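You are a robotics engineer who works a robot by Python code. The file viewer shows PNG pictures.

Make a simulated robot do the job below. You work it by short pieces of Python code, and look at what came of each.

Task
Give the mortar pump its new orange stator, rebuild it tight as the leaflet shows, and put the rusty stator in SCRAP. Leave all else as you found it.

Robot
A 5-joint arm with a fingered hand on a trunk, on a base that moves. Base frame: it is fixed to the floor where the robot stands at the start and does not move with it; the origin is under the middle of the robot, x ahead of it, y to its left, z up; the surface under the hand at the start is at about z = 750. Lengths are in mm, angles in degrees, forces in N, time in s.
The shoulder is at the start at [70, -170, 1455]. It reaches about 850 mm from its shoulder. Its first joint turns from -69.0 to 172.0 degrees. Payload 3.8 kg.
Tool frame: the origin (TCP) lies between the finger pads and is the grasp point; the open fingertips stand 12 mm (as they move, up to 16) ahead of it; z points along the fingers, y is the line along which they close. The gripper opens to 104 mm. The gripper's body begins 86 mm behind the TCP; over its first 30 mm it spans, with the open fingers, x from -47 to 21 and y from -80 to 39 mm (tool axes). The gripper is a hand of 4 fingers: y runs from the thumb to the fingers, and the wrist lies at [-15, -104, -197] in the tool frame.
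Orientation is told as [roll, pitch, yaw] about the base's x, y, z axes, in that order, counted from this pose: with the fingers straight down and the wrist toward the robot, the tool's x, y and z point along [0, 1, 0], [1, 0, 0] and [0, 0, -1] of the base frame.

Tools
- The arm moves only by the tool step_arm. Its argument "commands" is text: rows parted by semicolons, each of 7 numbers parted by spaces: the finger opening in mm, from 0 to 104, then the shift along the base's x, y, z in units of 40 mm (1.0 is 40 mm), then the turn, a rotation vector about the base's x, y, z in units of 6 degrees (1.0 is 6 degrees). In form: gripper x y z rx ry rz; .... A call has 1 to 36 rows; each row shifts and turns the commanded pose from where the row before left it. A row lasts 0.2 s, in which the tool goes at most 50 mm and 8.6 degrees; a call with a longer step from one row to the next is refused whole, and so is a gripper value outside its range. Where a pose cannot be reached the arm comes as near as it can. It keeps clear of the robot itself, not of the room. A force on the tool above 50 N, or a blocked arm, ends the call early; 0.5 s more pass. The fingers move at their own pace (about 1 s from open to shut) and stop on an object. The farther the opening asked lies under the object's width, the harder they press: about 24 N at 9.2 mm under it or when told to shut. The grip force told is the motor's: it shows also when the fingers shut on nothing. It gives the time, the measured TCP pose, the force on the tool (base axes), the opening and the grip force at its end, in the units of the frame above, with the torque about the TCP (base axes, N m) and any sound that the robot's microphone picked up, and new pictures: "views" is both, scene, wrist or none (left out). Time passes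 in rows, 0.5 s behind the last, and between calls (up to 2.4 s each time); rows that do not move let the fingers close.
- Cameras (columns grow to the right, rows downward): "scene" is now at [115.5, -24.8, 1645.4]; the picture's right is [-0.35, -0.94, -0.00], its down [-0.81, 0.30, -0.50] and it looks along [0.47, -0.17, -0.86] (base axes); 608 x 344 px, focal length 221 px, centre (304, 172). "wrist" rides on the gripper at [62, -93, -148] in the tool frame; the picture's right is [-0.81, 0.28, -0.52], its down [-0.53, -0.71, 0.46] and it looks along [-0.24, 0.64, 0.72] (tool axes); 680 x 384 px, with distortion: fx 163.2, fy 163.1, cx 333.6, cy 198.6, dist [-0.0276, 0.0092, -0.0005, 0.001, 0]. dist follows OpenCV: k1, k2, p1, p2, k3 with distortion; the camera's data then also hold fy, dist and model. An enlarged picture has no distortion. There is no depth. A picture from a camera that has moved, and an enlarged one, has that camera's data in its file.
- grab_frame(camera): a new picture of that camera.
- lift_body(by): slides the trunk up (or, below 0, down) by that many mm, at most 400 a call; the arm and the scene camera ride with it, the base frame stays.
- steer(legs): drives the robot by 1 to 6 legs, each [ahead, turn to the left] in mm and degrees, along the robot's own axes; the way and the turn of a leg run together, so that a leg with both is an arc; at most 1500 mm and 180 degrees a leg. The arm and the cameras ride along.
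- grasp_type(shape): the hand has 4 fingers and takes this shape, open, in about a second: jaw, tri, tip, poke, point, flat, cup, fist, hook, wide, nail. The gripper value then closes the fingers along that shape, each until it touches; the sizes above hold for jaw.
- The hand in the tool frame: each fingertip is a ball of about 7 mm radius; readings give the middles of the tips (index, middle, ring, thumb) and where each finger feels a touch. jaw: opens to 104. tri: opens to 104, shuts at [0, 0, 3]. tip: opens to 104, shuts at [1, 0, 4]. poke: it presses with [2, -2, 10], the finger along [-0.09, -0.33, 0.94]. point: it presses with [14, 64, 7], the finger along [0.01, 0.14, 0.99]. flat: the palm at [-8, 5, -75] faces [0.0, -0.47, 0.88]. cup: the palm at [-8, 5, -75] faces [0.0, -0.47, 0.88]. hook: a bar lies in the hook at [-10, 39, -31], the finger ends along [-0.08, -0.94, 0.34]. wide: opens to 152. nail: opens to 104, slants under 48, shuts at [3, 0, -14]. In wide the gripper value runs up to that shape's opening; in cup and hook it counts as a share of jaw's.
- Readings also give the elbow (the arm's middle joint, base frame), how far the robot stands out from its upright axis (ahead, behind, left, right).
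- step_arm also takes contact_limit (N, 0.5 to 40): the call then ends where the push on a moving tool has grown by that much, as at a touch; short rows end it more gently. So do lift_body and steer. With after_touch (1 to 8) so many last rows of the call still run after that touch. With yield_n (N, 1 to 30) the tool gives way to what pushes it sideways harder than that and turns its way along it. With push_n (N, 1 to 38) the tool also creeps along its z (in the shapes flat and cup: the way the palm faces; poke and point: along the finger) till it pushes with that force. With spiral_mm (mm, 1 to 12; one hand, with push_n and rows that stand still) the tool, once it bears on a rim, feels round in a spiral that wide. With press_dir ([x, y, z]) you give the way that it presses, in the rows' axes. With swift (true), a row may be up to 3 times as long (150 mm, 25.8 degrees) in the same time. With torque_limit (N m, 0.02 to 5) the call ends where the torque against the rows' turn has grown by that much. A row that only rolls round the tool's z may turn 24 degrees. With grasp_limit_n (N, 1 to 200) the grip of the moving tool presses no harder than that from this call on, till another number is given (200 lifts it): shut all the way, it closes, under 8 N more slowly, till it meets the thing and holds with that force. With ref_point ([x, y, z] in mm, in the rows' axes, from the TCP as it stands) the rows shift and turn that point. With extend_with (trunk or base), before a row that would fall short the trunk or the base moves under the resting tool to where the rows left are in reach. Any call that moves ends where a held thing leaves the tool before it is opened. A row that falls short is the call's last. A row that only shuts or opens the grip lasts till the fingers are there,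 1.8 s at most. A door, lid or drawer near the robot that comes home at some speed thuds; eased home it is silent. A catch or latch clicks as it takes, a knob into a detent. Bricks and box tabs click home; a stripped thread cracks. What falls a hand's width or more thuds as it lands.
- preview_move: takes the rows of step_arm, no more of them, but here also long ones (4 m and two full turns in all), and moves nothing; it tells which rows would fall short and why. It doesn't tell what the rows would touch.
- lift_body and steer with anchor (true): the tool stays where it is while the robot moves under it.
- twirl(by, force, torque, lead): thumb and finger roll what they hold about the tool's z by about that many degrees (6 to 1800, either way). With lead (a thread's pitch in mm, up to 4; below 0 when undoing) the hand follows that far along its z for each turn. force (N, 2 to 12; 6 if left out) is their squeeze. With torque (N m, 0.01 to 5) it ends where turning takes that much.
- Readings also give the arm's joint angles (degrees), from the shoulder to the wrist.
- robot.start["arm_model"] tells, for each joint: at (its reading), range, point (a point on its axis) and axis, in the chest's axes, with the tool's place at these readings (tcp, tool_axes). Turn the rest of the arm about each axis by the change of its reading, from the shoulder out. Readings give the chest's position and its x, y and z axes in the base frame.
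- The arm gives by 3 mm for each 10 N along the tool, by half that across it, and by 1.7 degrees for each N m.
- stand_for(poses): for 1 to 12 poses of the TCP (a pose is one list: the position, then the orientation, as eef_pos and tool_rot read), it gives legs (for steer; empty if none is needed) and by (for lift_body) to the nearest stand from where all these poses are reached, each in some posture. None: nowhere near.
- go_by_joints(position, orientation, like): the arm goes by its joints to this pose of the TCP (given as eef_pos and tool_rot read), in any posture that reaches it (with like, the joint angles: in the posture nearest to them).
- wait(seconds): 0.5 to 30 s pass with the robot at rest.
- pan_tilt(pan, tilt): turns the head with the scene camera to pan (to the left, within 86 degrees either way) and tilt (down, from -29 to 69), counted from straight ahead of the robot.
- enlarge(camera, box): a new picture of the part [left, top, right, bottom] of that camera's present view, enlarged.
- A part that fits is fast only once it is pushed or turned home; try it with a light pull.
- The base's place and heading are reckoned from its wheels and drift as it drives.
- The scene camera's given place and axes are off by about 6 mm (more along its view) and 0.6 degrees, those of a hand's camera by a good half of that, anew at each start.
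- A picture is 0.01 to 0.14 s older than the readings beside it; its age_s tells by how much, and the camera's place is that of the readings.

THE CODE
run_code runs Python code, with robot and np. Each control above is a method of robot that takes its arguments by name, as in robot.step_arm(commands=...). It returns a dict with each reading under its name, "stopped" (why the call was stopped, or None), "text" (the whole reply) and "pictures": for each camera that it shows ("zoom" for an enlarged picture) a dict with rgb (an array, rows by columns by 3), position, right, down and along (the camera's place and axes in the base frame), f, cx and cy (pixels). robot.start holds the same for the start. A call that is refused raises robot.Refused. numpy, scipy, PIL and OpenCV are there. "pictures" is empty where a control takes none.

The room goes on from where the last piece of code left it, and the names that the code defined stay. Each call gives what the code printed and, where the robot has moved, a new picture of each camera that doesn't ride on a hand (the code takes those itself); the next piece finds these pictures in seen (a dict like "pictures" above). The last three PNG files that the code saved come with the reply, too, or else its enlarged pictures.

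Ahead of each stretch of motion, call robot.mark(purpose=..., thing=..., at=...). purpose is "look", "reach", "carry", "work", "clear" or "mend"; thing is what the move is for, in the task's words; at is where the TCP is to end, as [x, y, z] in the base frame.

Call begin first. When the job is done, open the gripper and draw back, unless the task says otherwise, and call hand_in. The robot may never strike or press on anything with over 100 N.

Request:
begin()

```text
The code runs in /workdir/runs/start0.
time_s: 0.0
eef_pos: [393.7, -493.0, 1028.0]
tool_rot: [0.1, 0.0, 0.2]
wrist_force: [0.6, 0.3, -0.2]
moment: [0.01, 0.04, 0.0]
width: 103.8
grip_force: 0.2
shape: jaw
fingertips: [[6.1, 57.5, 3.1], [-11.0, 58.7, 4.1], [-28.6, 59.7, 0.0], [-0.5, -59.3, 1.1]]
joint angles: [-53.0, 96.3, 0.0, 95.9, 0.0, -5.9, 96.3]
elbow: [116.4, -507.1, 1451.2]
trunk travel left (down, up): [-907.0, 33.0]
robot x, y, heading: [-1.5, 1.3, 0.0]
stands out: [470.0, 272.0, 309.0, 579.0]
chest position: [-0.6, 0.1, 1454.9]
chest axes: [[1.0, 0.0, 0.0], [0.0, 1.0, 0.0003], [0.0, -0.0003, 1.0]]
head pan, tilt: [-20.4, 59.9]
at 0 s; pictures: scene
```

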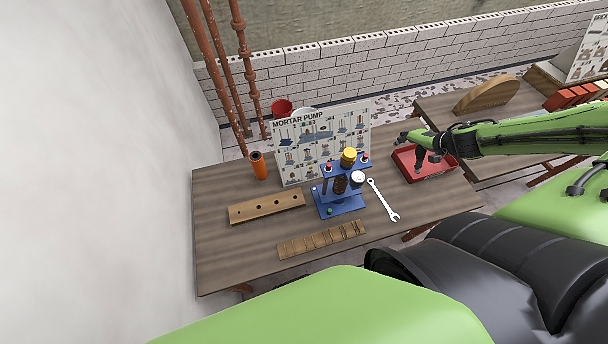

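```python
from PIL import Image
import json
print({k:(v if k!='pictures' else list(v)) for k,v in robot.start.items()})
def save(p,name,scale=1):
    im=Image.fromarray(p['rgb'])
    if scale!=1: im=im.resize((int(im.width*scale),int(im.height*scale)),Image.LANCZOS)
    im.save(name)
r=robot.enlarge(camera='scene',box=[265,95,385,190])
z=r['pictures']['zoom']; print(z['rgb'].shape,{k:v for k,v in z.items() if k!='rgb'})
save(z,'a.png',2)
r=robot.enlarge(camera='scene',box=[295,140,410,230])
save(r['pictures']['zoom'],'b.png',2)
r=robot.enlarge(camera='scene',box=[180,80,500,300])
save(r['pictures']['zoom'],'c.png',2)
```

```text
{'stopped': None, 'text': 'time_s: 0.0\neef_pos: [393.7, -493.0, 1028.0]\ntool_rot: [0.1, 0.0, 0.2]\nwrist_force: [0.6, 0.3, -0.2]\nmoment: [0.01, 0.04, 0.0]\nwidth: 103.8\ngrip_force: 0.2\nshape: jaw\nfingertips: [[6.1, 57.5, 3.1], [-11.0, 58.7, 4.1], [-28.6, 59.7, 0.0], [-0.5, -59.3, 1.1]]\njoint angles: [-53.0, 96.3, 0.0, 95.9, 0.0, -5.9, 96.3]\nelbow: [116.4, -507.1, 1451.2]\ntrunk travel left (down, up): [-907.0, 33.0]\nrobot x, y, heading: [-1.5, 1.3, 0.0]\nstands out: [470.0, 272.0, 309.0, 579.0]\nchest position: [-0.6, 0.1, 1454.9]\nchest axes: [[1.0, 0.0, 0.0], [0.0, 1.0, 0.0003], [0.0, -0.0003, 1.0]]\nhead pan, tilt: [-20.4, 59.9]', 'time_s': 0.0, 'eef_pos': [393.7, -493.0, 1028.0], 'tool_rot': [0.1, 0.0, 0.2], 'wrist_force': [0.6, 0.3, -0.2], 'moment': [0.01, 0.04, 0.0], 'width': 103.8, 'grip_force': 0.2, 'shape': 'jaw', 'fingertips': [[6.1, 57.5, 3.1], [-11.0, 58.7, 4.1], [-28.6, 59.7, 0.0], [-0.5, -59.3, 1.1]], 'joint angles': [-53.0, 96.3, 0.0, 95.9, 0.0, -5.9, 96.3], 'elbow': [116.4, -507.1, 1451.2], 'trunk travel left (down, up)': [-907.0, 33.0], 'robot x, y, heading': [-1.5, 1.3, 0.0], 'stands out': [470.0, 272.0, 309.0, 579.0],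 'chest position': [-0.6, 0.1, 1454.9], 'chest axes': [[1.0, 0.0, 0.0], [0.0, 1.0, 0.0003], [0.0, -0.0003, 1.0]], 'head pan, tilt': [-20.4, 59.9], 'pictures': ['scene', 'wrist'], 'arm_model': {'at': [-53.0, 96.26, 0.0, 95.89, 0.0, -5.9, 96.26], 'range': [[-66.0, 170.0], [-23.0, 147.0], [0.0, 0.0], [2.0, 144.0], [0.0, 0.0], [-115.0, 115.0], [-172.0, 172.0]], 'point': [[70.0, -100.0, 0.1], [70.0, -169.1, 0.1], [78.8, -270.4, 6.8], [117.4, -506.7, -1.2], [175.3, -526.7, -74.3], [288.9, -507.1, -228.8], [322.0, -507.1, -272.7]], 'axis': [[0.0, -1.0, 0.0003], [-0.6019, 0.0002, 0.7986], [0.0, 0.0, 0.0], [0.7938, 0.1092, 0.5983], [0.0, 0.0, 0.0], [0.7938, 0.1092, 0.5983], [0.6019, -0.0003, -0.7986]], 'slides': [False, False, False, False, False, False, False], 'tcp': [393.4, -492.2, -426.0], 'tool_axes': [[0.0, 1.0, -0.0003], [1.0, 0.0, 0.0001], [0.0001, -0.0003, -1.0]]}}
(344, 608, 3) {'position': array([ 115.5,  -24.8, 1645.4]), 'right': array([-3.481e-01, -9.375e-01, -3.000e-04]), 'down': array([-0.8108,  0.3012, -0.502 ]), 'along': array([ 0.4707, -0.1745, -0.8649]), 'f': 800.1, 'cx': 228.0, 'cy': 278.8, 'age_s': 0.041}
at 0 s; pictures: a.png, b.png, c.png
```

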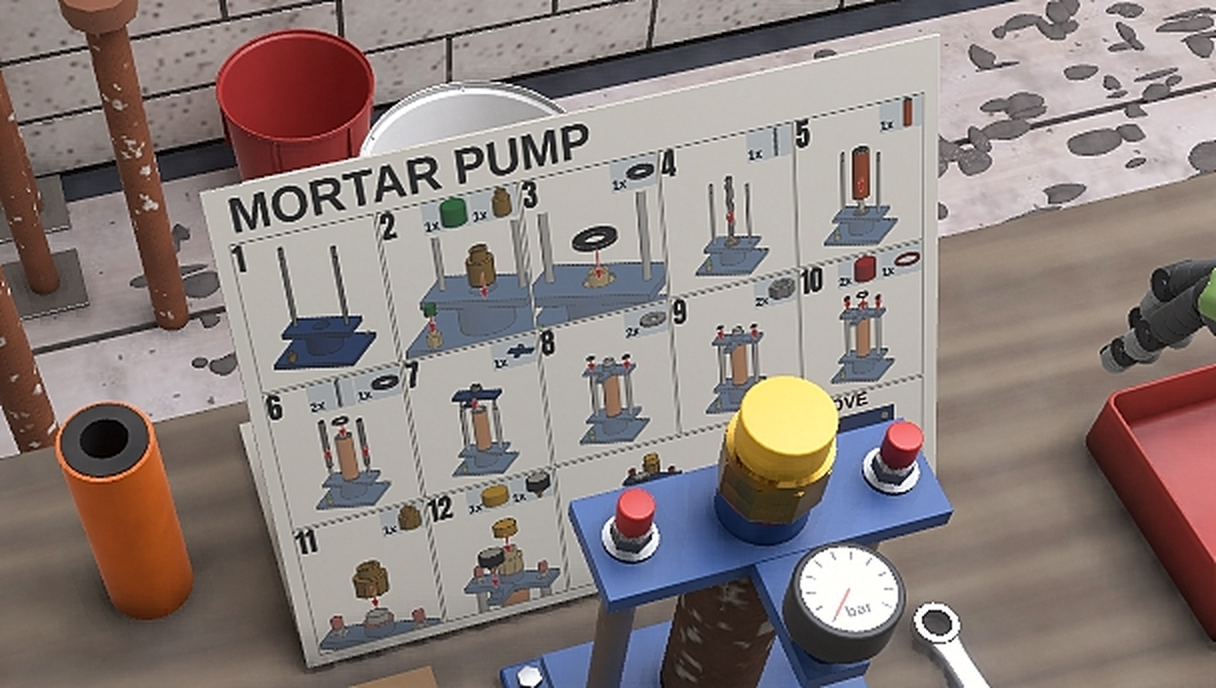

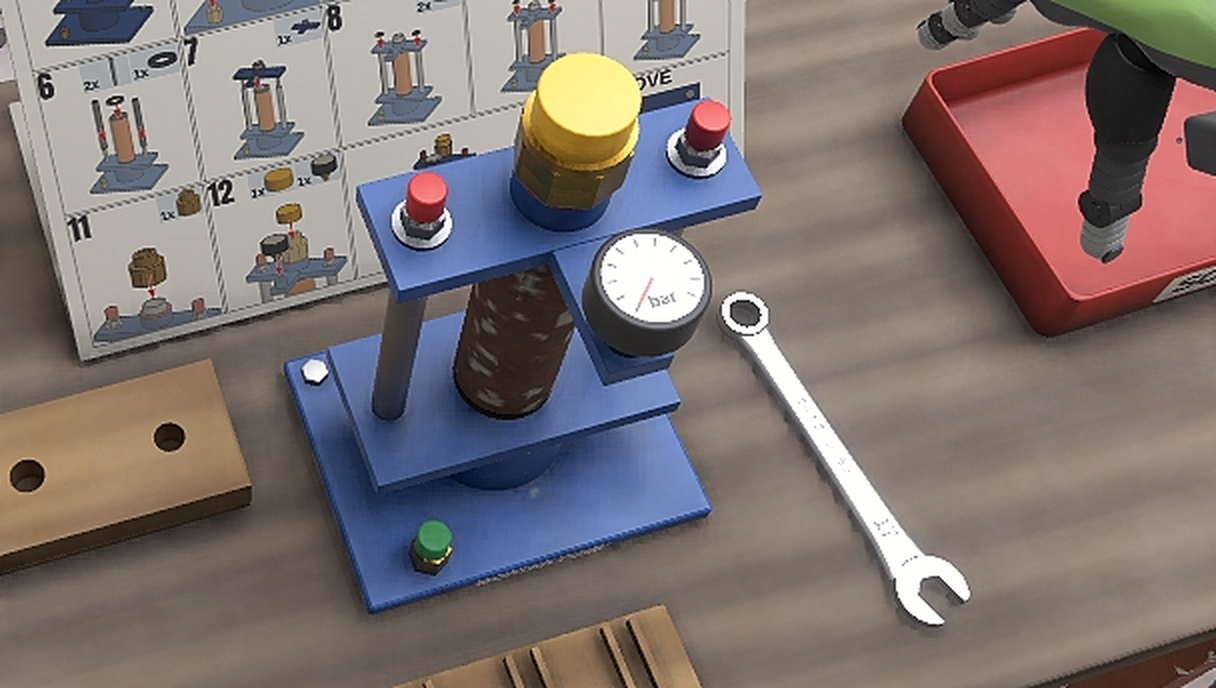

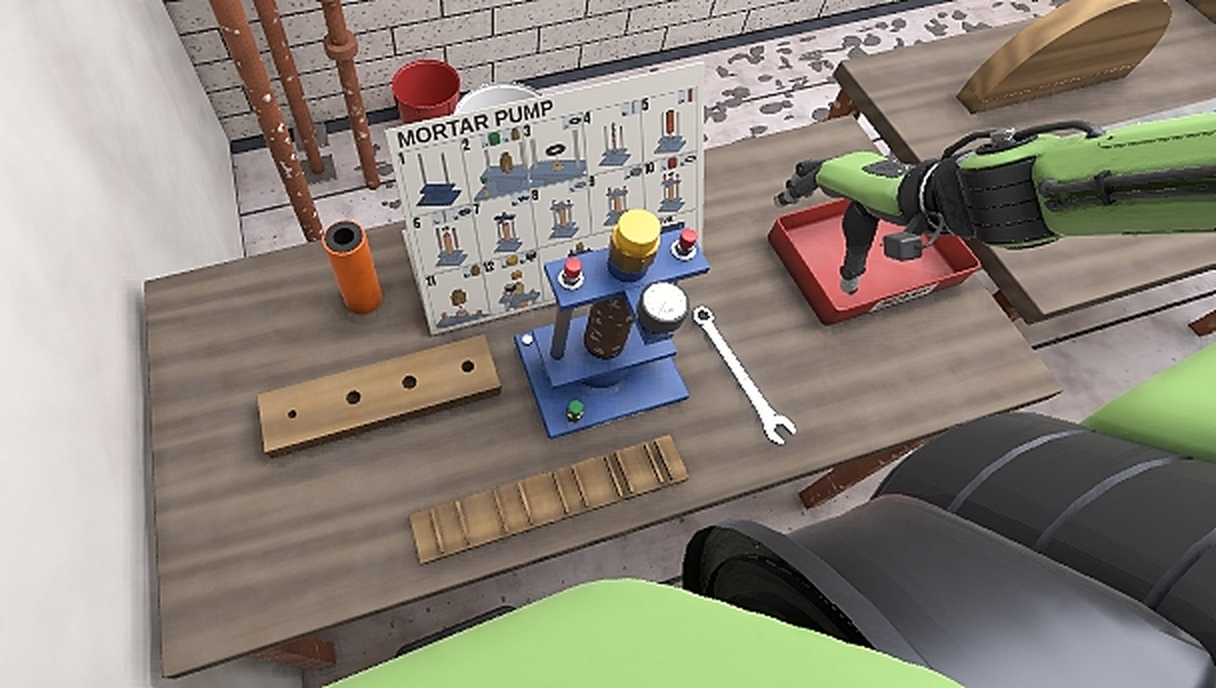

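```python
def zoom(cam,box,name,s=2):
    r=robot.enlarge(camera=cam,box=box)
    z=r['pictures']['zoom']; save(z,name,s); return z
zoom('scene',[270,108,334,144],'a.png',2.5)
zoom('scene',[315,100,379,136+8],'b.png',2.5)
zoom('scene',[272,140,345,190],'c.png',2.5)
```

```text
at 0 s; pictures: a.png, b.png, c.png
```

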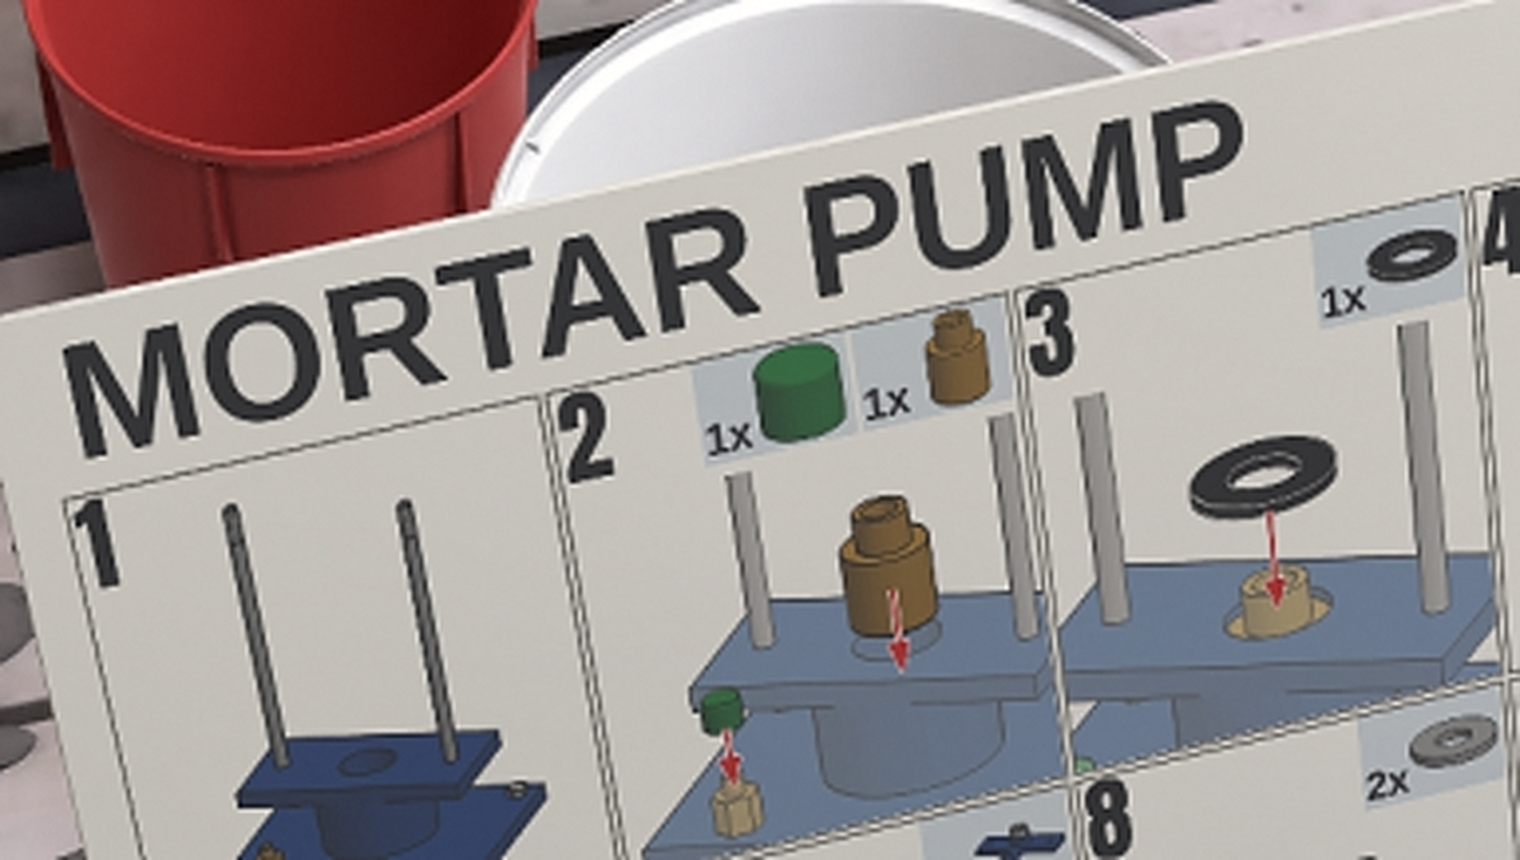

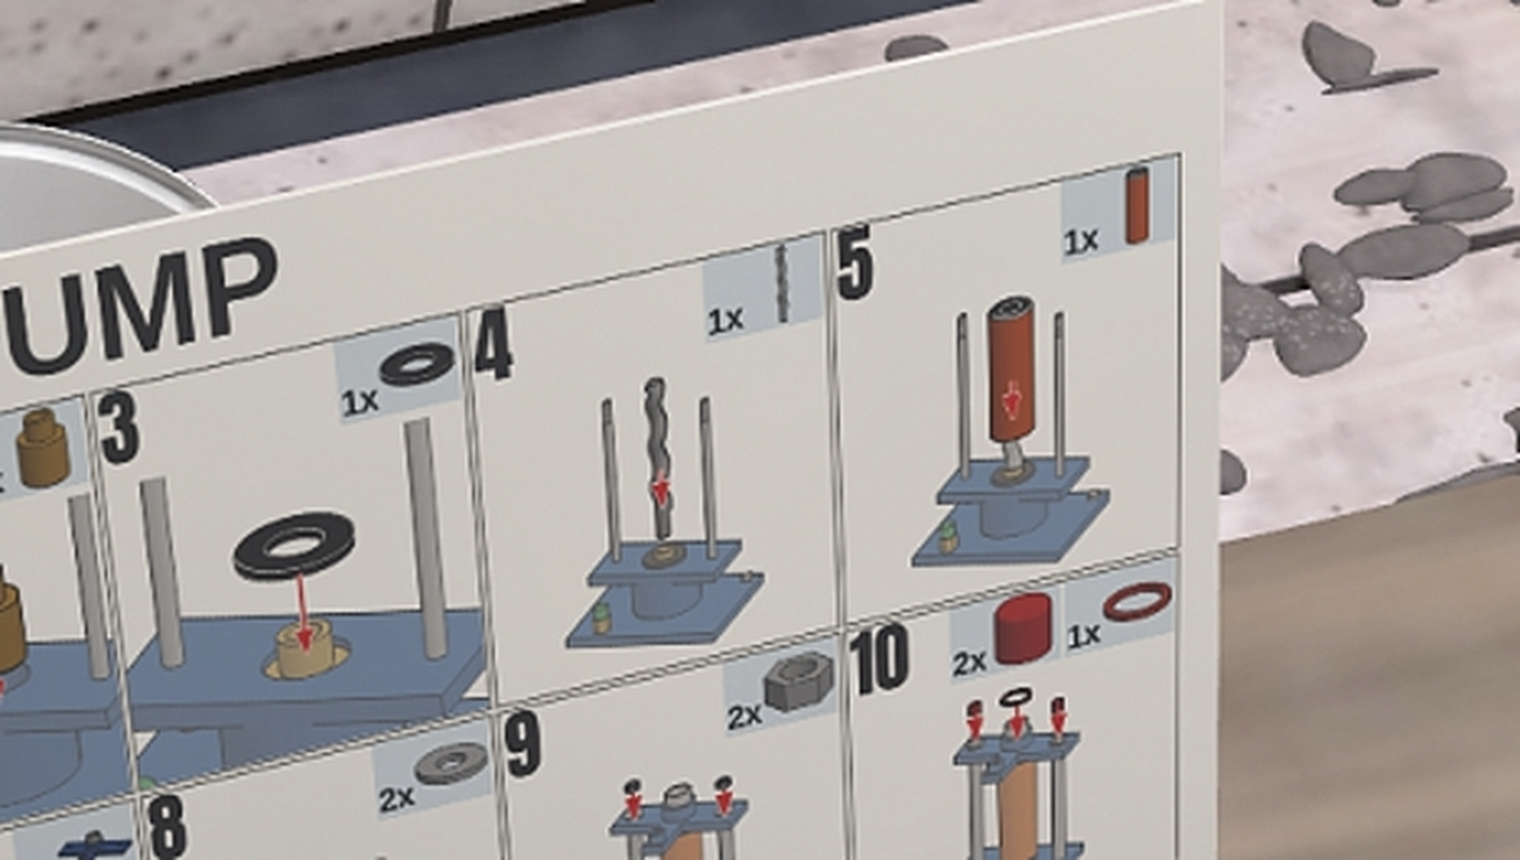

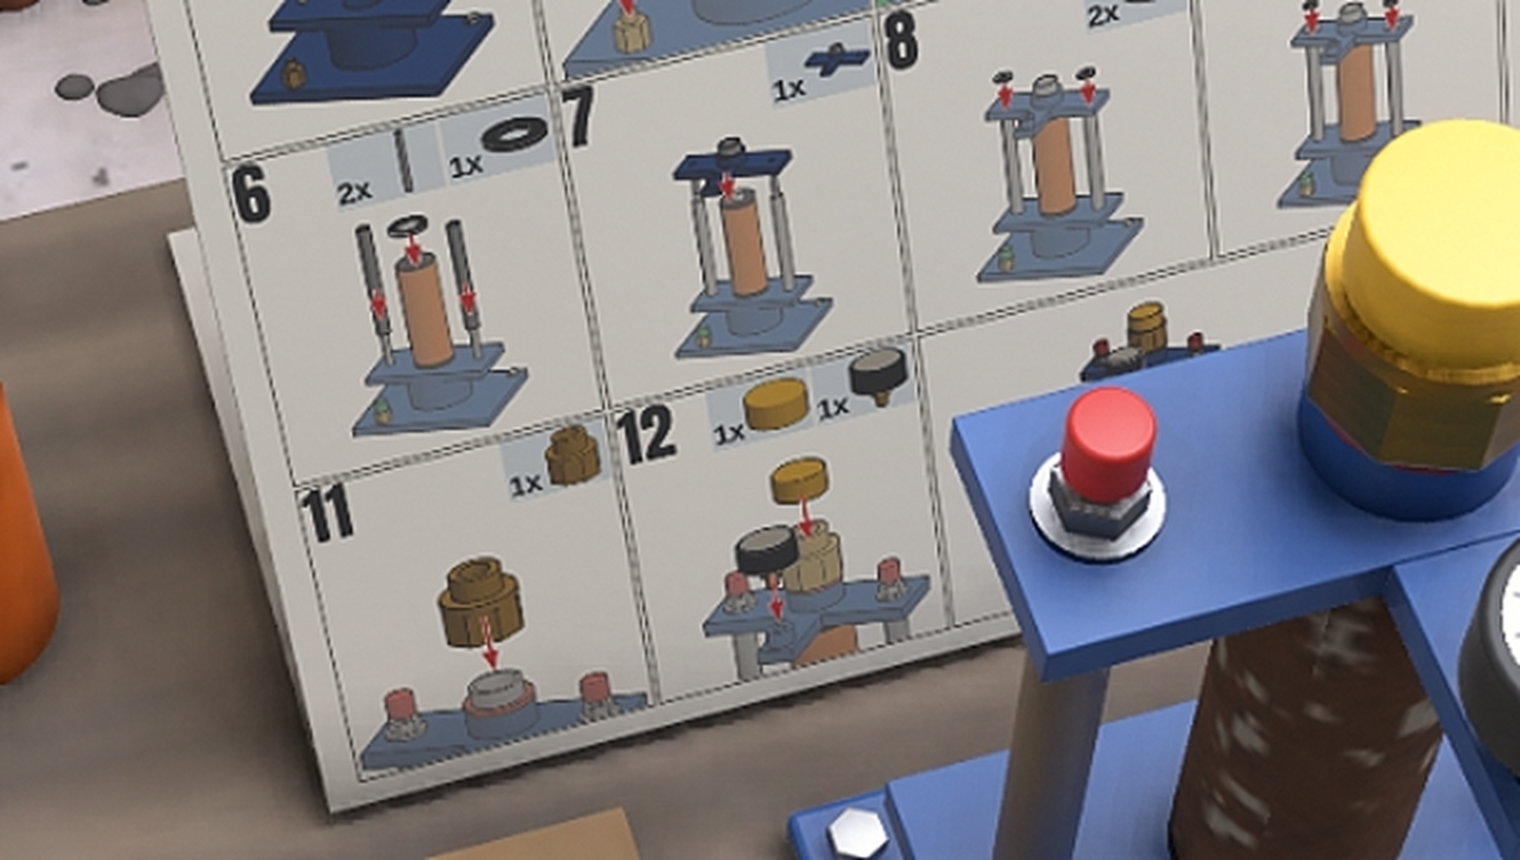

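```python
zoom('scene',[318,140,380,192],'a.png',2.5)
r=robot.grab_frame(camera='wrist'); w=r['pictures']['wrist']; print({k:v for k,v in w.items() if k!='rgb'}); save(w,'b.png',2)
zoom('scene',[220,180,380,270],'c.png',2.5)
```

```text
{'position': array([ 300.4, -432. , 1175.2]), 'right': array([ 0.2748, -0.8109,  0.5165]), 'down': array([-0.7129, -0.5323, -0.4566]), 'along': array([ 0.6452, -0.2428, -0.7244]), 'f': 163.2, 'cx': 333.6, 'cy': 198.6, 'fy': 163.1, 'dist': array([-0.0276,  0.0092, -0.0005,  0.001 ,  0.    ]), 'model': 'radial', 'age_s': 0.021}
at 0 s; pictures: a.png, b.png, c.png
```

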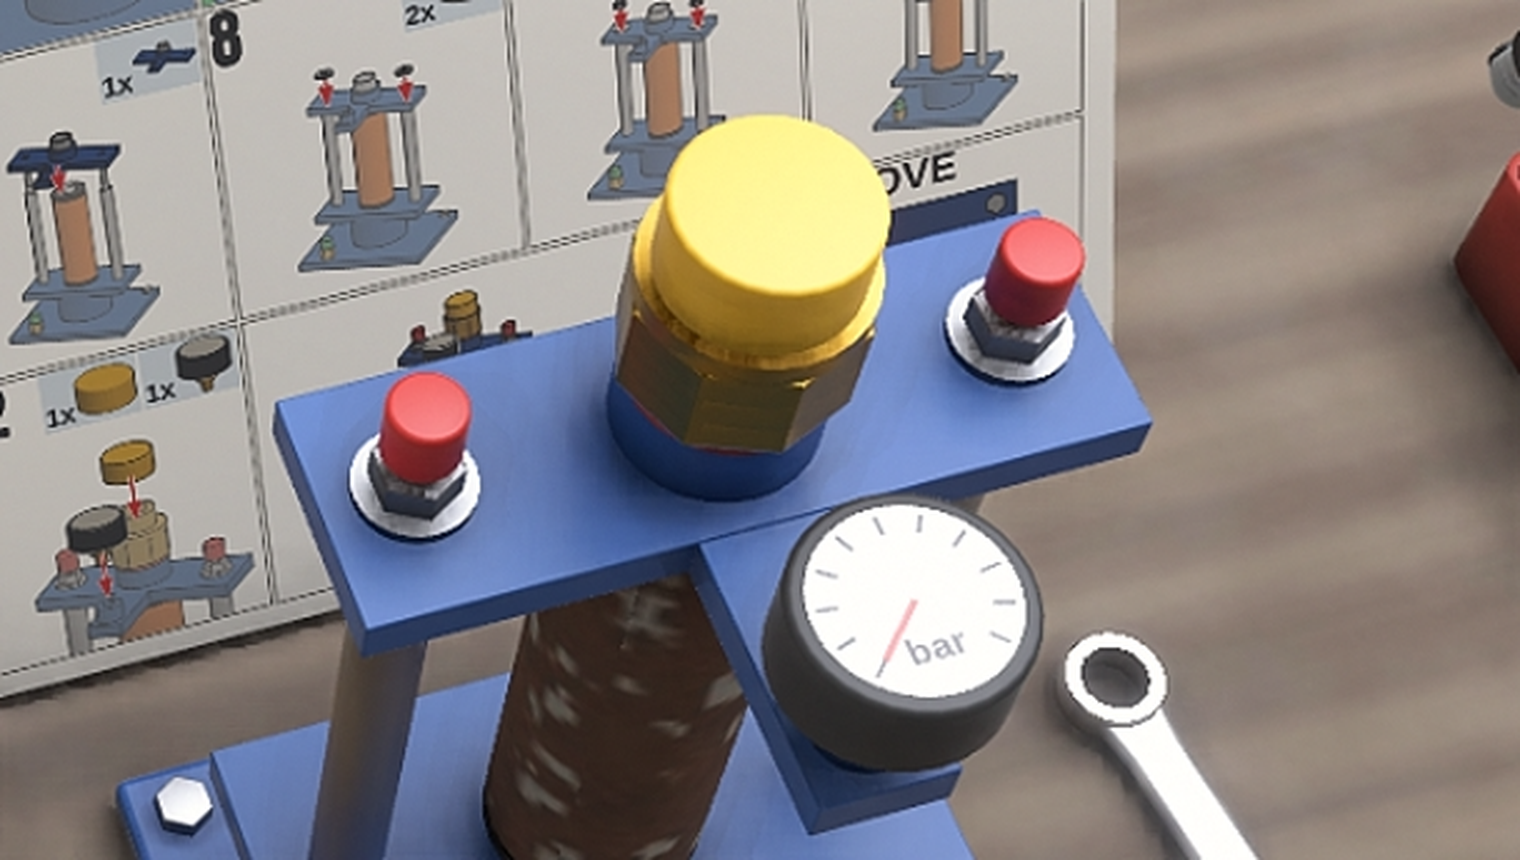

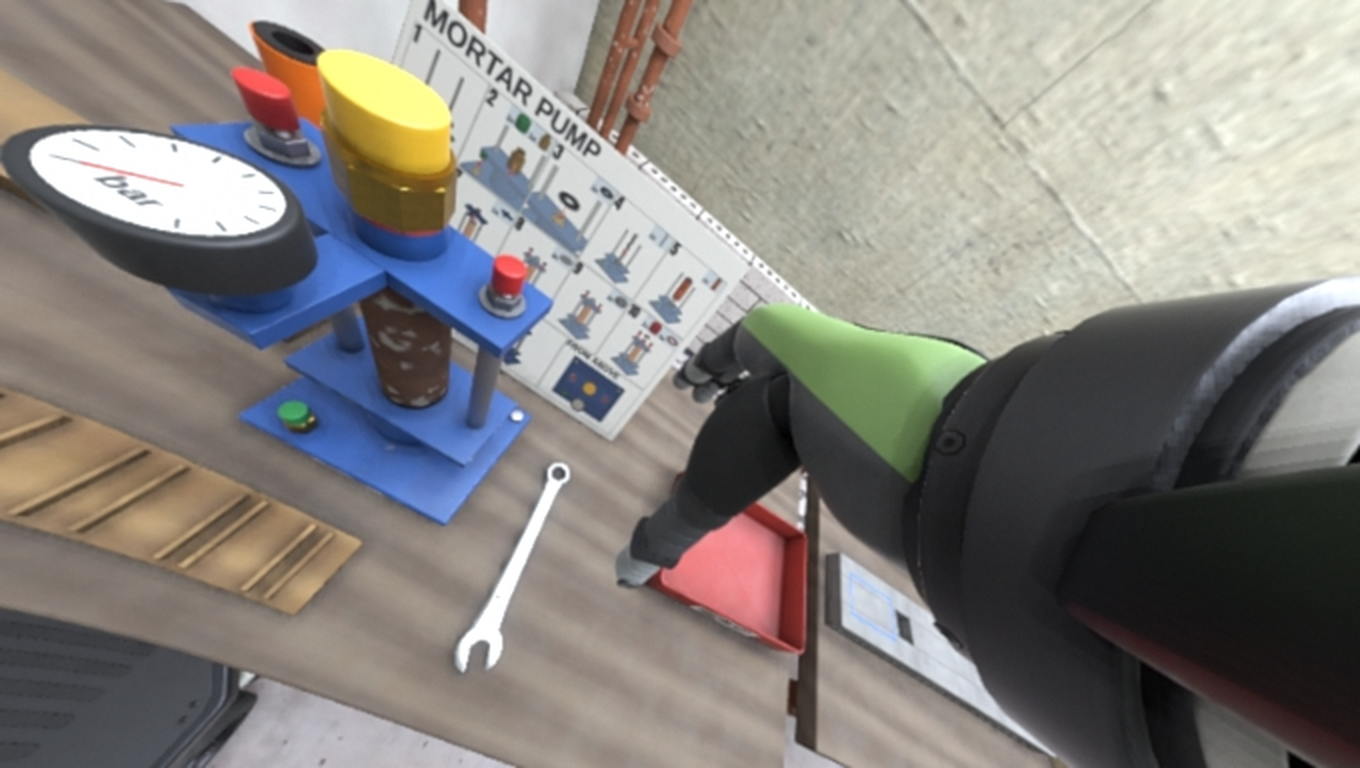

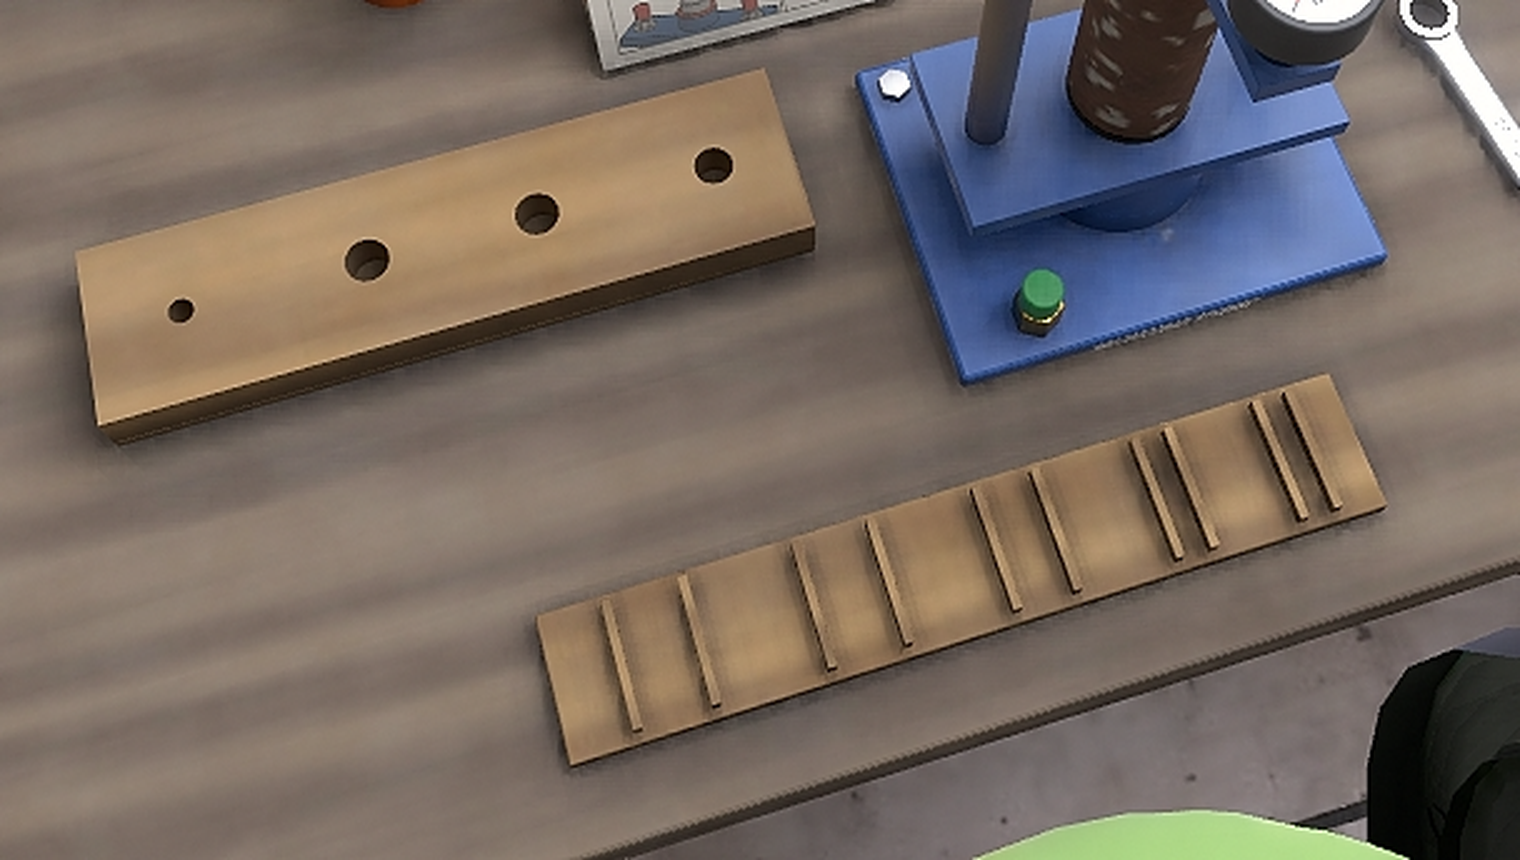

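```python
W1=zoom('wrist',[230,120,350,225],'a.png',2)
W2=zoom('wrist',[0,0,290,200],'b.png',2)
S1=zoom('scene',[360,130,470,230],'c.png',2)
```

```text
at 0 s; pictures: a.png, b.png, c.png
```

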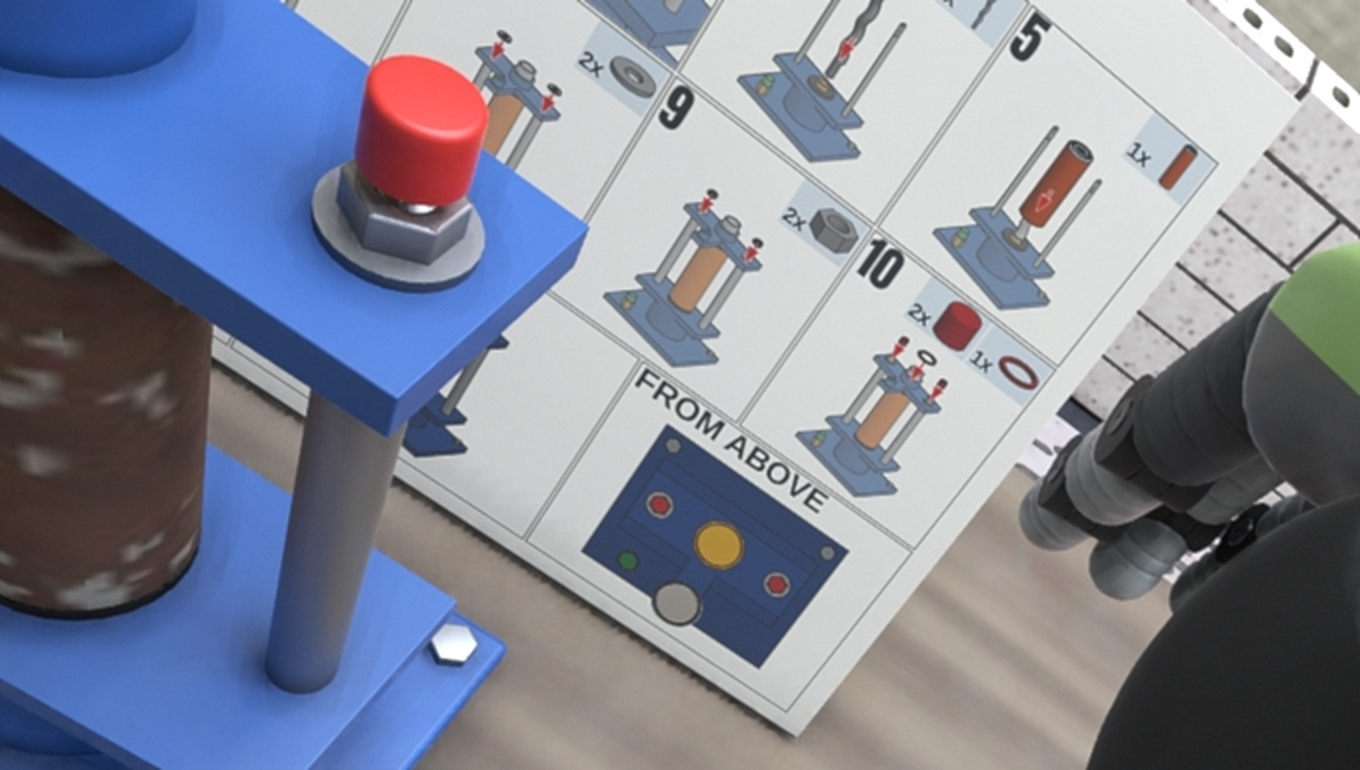

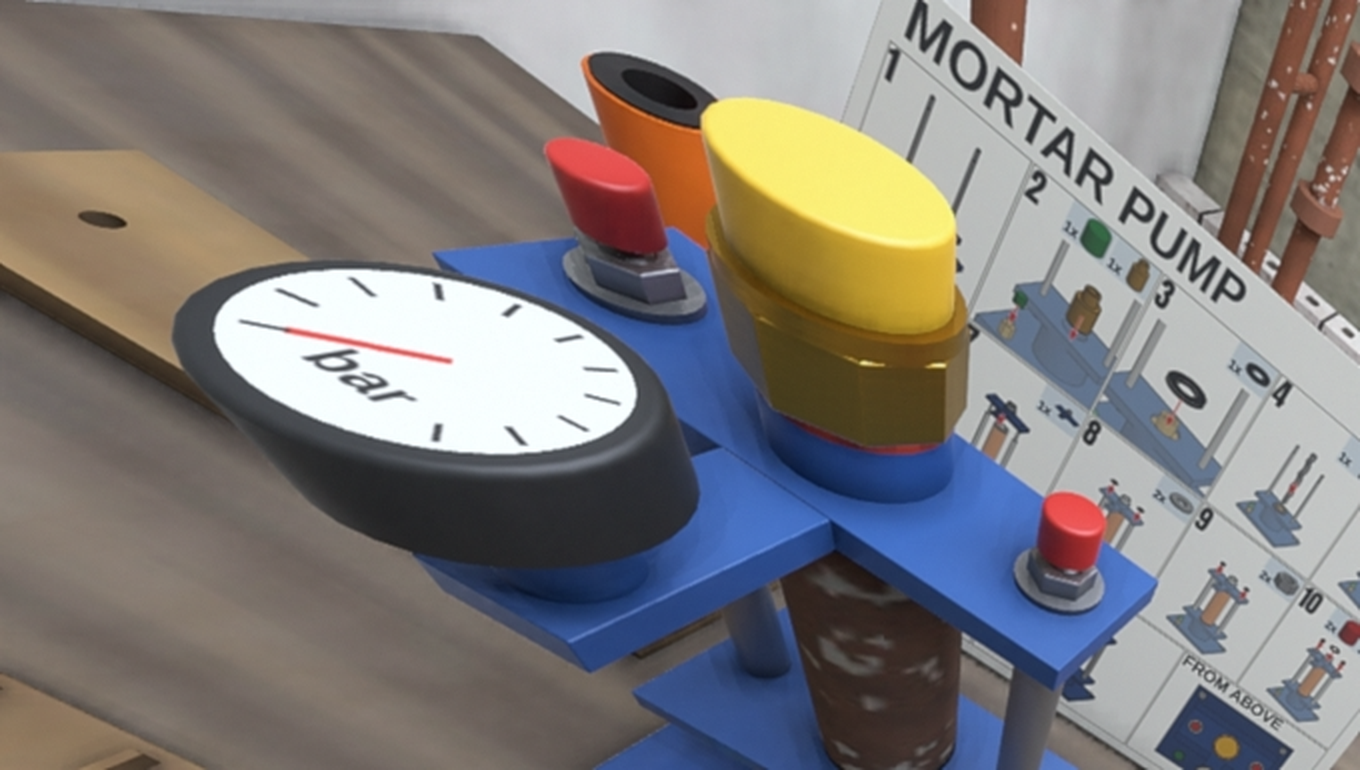

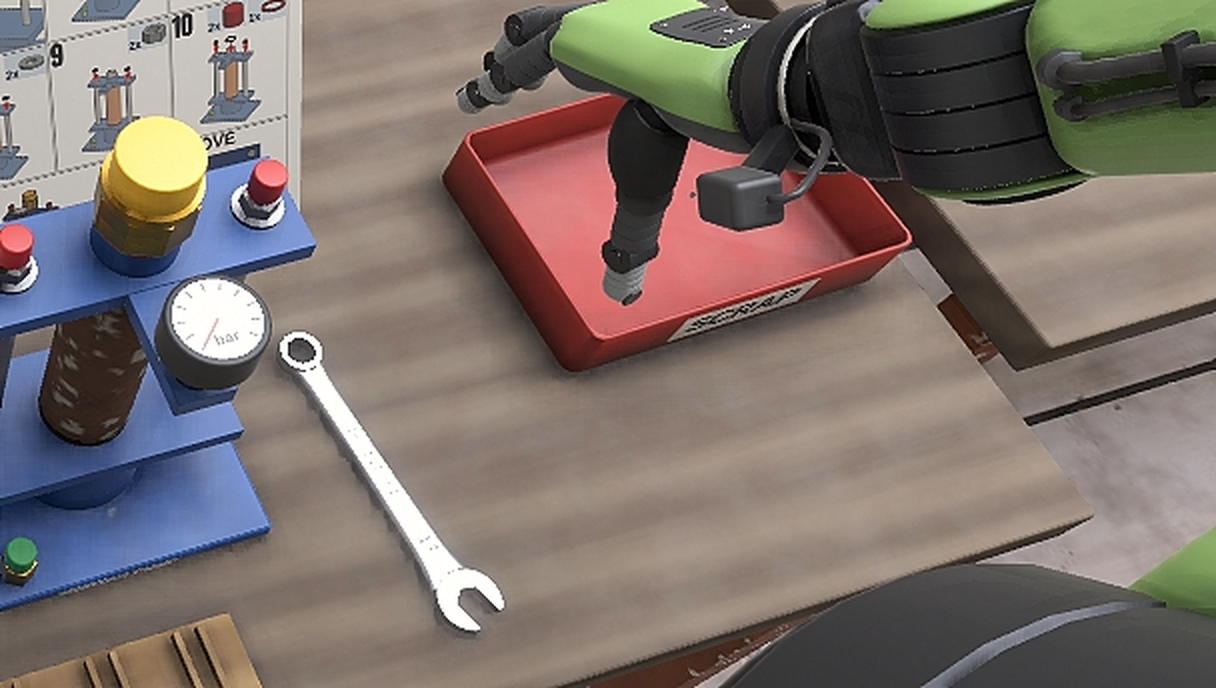

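```python
import cv2
from scipy.spatial.transform import Rotation as Rot
from scipy.optimize import least_squares
np.set_printoptions(precision=1,suppress=True,linewidth=160)
PICS={}
def zoom(cam,box,name,s=2,key=None):
    r=robot.enlarge(camera=cam,box=[int(round(b)) for b in box])
    z=dict(r['pictures']['zoom']); z['s']=s
    if name: save(z,name,s)
    if key: PICS[key]=z
    return z
def ray(p,u,v):
    s=p.get('s',1)
    u=(u+0.5)/s-0.5; v=(v+0.5)/s-0.5
    if 'dist' in p:
        K=np.array([[p['f'],0,p['cx']],[0,p['fy'],p['cy']],[0,0,1.]])
        x,y=cv2.undistortPoints(np.array([[[u,v]]],float),K,np.array(p['dist'],float))[0,0]
    else:
        x=(u-p['cx'])/p['f']; y=(v-p['cy'])/p.get('fy',p['f'])
    d=x*np.array(p['right'])+y*np.array(p['down'])+np.array(p['along'])
    return np.array(p['position'],float),d/np.linalg.norm(d)
def onz(p,u,v,z):
    o,d=ray(p,u,v); return o+d*(z-o[2])/d[2]
def proj(p,X):
    X=np.atleast_2d(np.array(X,float))-p['position']
    x=X@p['right']; y=X@p['down']; z=X@p['along']; x=x/z;y=y/z
    if 'dist' in p:
        k1,k2,p1,p2,k3=p['dist']; r2=x*x+y*y; f=1+k1*r2+k2*r2*r2+k3*r2**3
        x,y=x*f+2*p1*x*y+p2*(r2+2*x*x),y*f+p1*(r2+2*y*y)+2*p2*x*y
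    s=p.get('s',1)
    return np.squeeze(np.stack([(x*p['f']+p['cx']+.5)*s-.5,(y*p.get('fy',p['f'])+p['cy']+.5)*s-.5],1))
def tri(*obs):
    A=np.zeros((3,3));b=np.zeros(3);R=[ray(*o) for o in obs]
    for o,d in R:
        M=np.eye(3)-np.outer(d,d);A+=M;b+=M@o
    X=np.linalg.solve(A,b)
    return X,[round(float(np.linalg.norm(np.cross(X-o,d))),1) for o,d in R]
zoom('scene',[300,140,400,225],'a.png',2.5,'S0')
zoom('wrist',[100,20,300,270],'b.png',2.5,'W0')
for k in ['S0','W0']: print({a:b for a,b in PICS[k].items() if a!='rgb'},PICS[k]['rgb'].shape)
```

```text
{'position': array([ 115.5,  -24.8, 1645.4]), 'right': array([-0.3, -0.9, -0. ]), 'down': array([-0.8,  0.3, -0.5]), 'along': array([ 0.5, -0.2, -0.9]), 'f': 894.2, 'cx': 117.8, 'cy': 129.5, 'age_s': 0.041, 's': 2.5} (344, 608, 3)
{'position': array([ 300.4, -432. , 1175.2]), 'right': array([ 0.3, -0.8,  0.5]), 'down': array([-0.7, -0.5, -0.5]), 'along': array([ 0.6, -0.2, -0.7]), 'f': 246.3, 'cx': 545.1, 'cy': 274.8, 'age_s': 0.021, 's': 2.5} (385, 680, 3)
at 0 s; pictures: a.png, b.png
```

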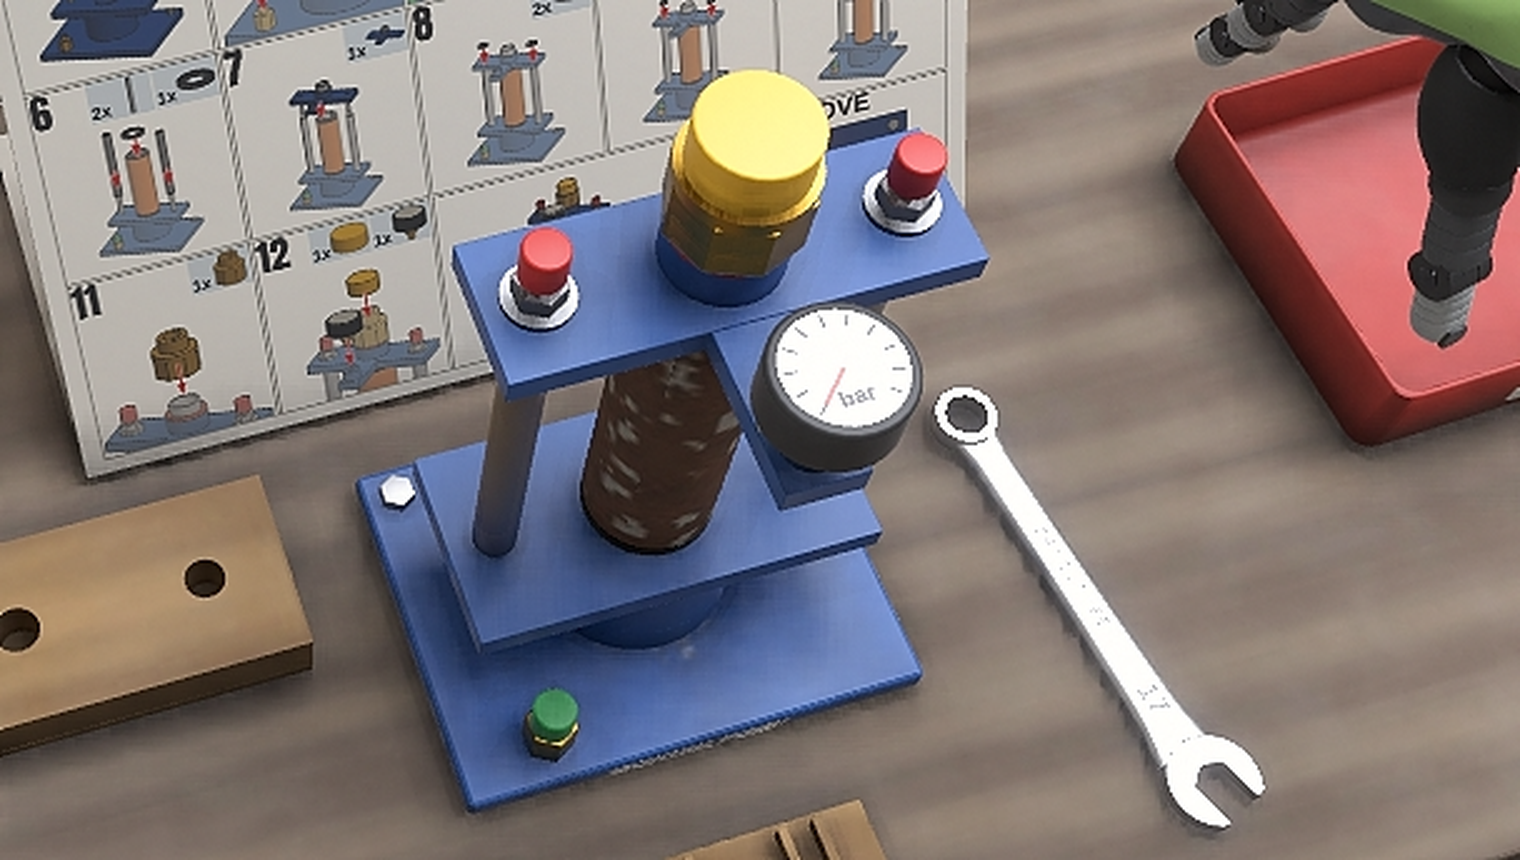

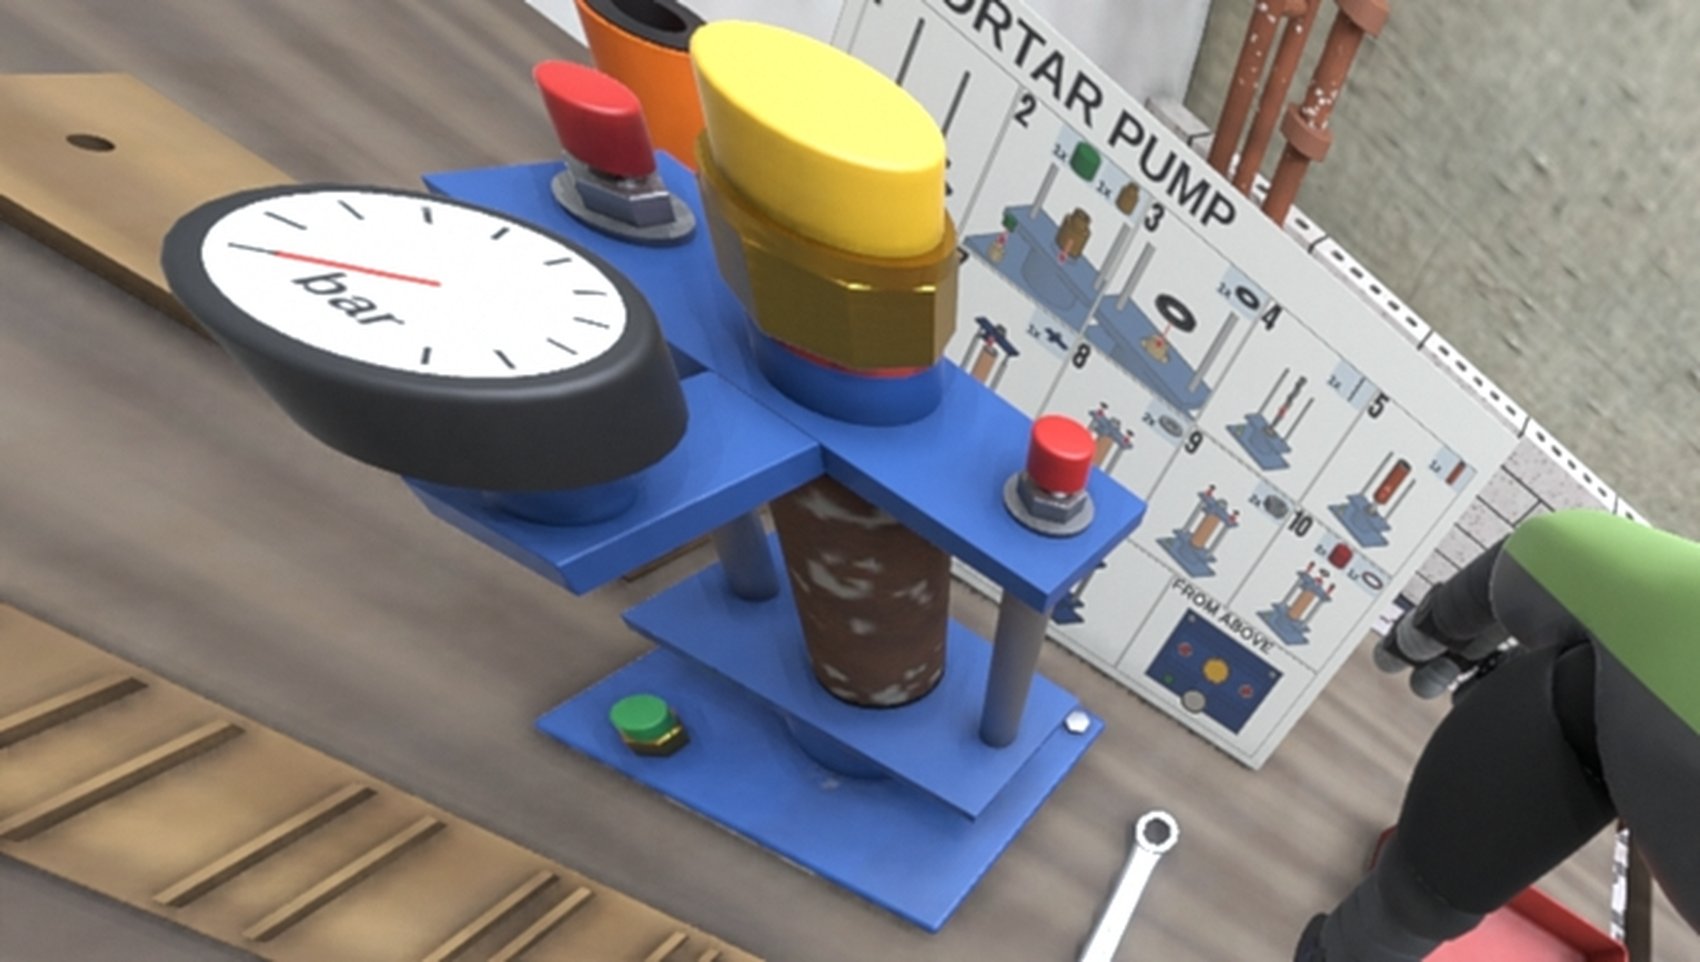

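```python
S0=PICS['S0'];W0=PICS['W0']
pts={
'capL':((546,248),(588,87)),
'capR':((921,153),(1062,438)),
'yellow':((761,126),(818,97)),
'gauge':((843,368),(438,284)),
'fl_nearL':((508,386),(423,177)),
'fl_nearR':((988,259),(1047,596)),
'fl_farL':((454,245),(663,151)),
'fl_farR':((917,129),(1145,505)),
'tab_R':((868,471),(566,573)),
'base_nearL':((470,806),(537,722)),
'base_nearR':((921,675),(936,926)),
'mid_nearL':((482,643),(623,616)),
'mid_nearR':((880,533),(975,813)),
'green':((555,709),(640,712)),
'ring':((967,414),(1157,831)),
}
for k,(a,b) in pts.items(): print(k,*tri((S0,*a),(W0,*b)))
```

```text
capL [ 449.4 -235.  1033.4] [2.0, 2.0]
capR [ 439.5 -366.2 1034.7] [2.1, 2.1]
yellow [ 443.3 -300.9 1075.9] [1.3, 1.3]
gauge [ 369.5 -296.2 1051.1] [2.7, 2.7]
fl_nearL [ 422.6 -212.7 1001.2] [2.5, 2.5]
fl_nearR [ 410.9 -384.4 1002.8] [3.1, 3.1]
fl_farL [ 478.  -216.7 1002.5] [1.9, 1.9]
fl_farR [ 465.  -386.7 1004.7] [2.4, 2.4]
tab_R [ 354.9 -309.9  998. ] [2.5, 2.5]
base_nearL [ 366.5 -192.7  750.3] [3.6, 3.6]
base_nearR [ 355.4 -394.6  747.6] [5.7, 5.7]
mid_nearL [ 408.1 -211.1  814.6] [3.1, 3.1]
mid_nearR [ 398.1 -382.   814.4] [5.3, 5.3]
green [ 381.9 -234.   785.7] [3.4, 3.4]
ring [ 455.6 -471.   758.3] [5.3, 5.3]
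at 0 s; pictures: none, as the robot has not moved
```

```python
zoom('scene',[355,172,400,198],'a.png',2,'Sring')
zoom('scene',[365,198,410,226],'b.png',2,'Sopen')
zoom('wrist',[215,220,305,345],'c.png',2,'Wwr')
```

```text
at 0 s; pictures: a.png, b.png, c.png
```

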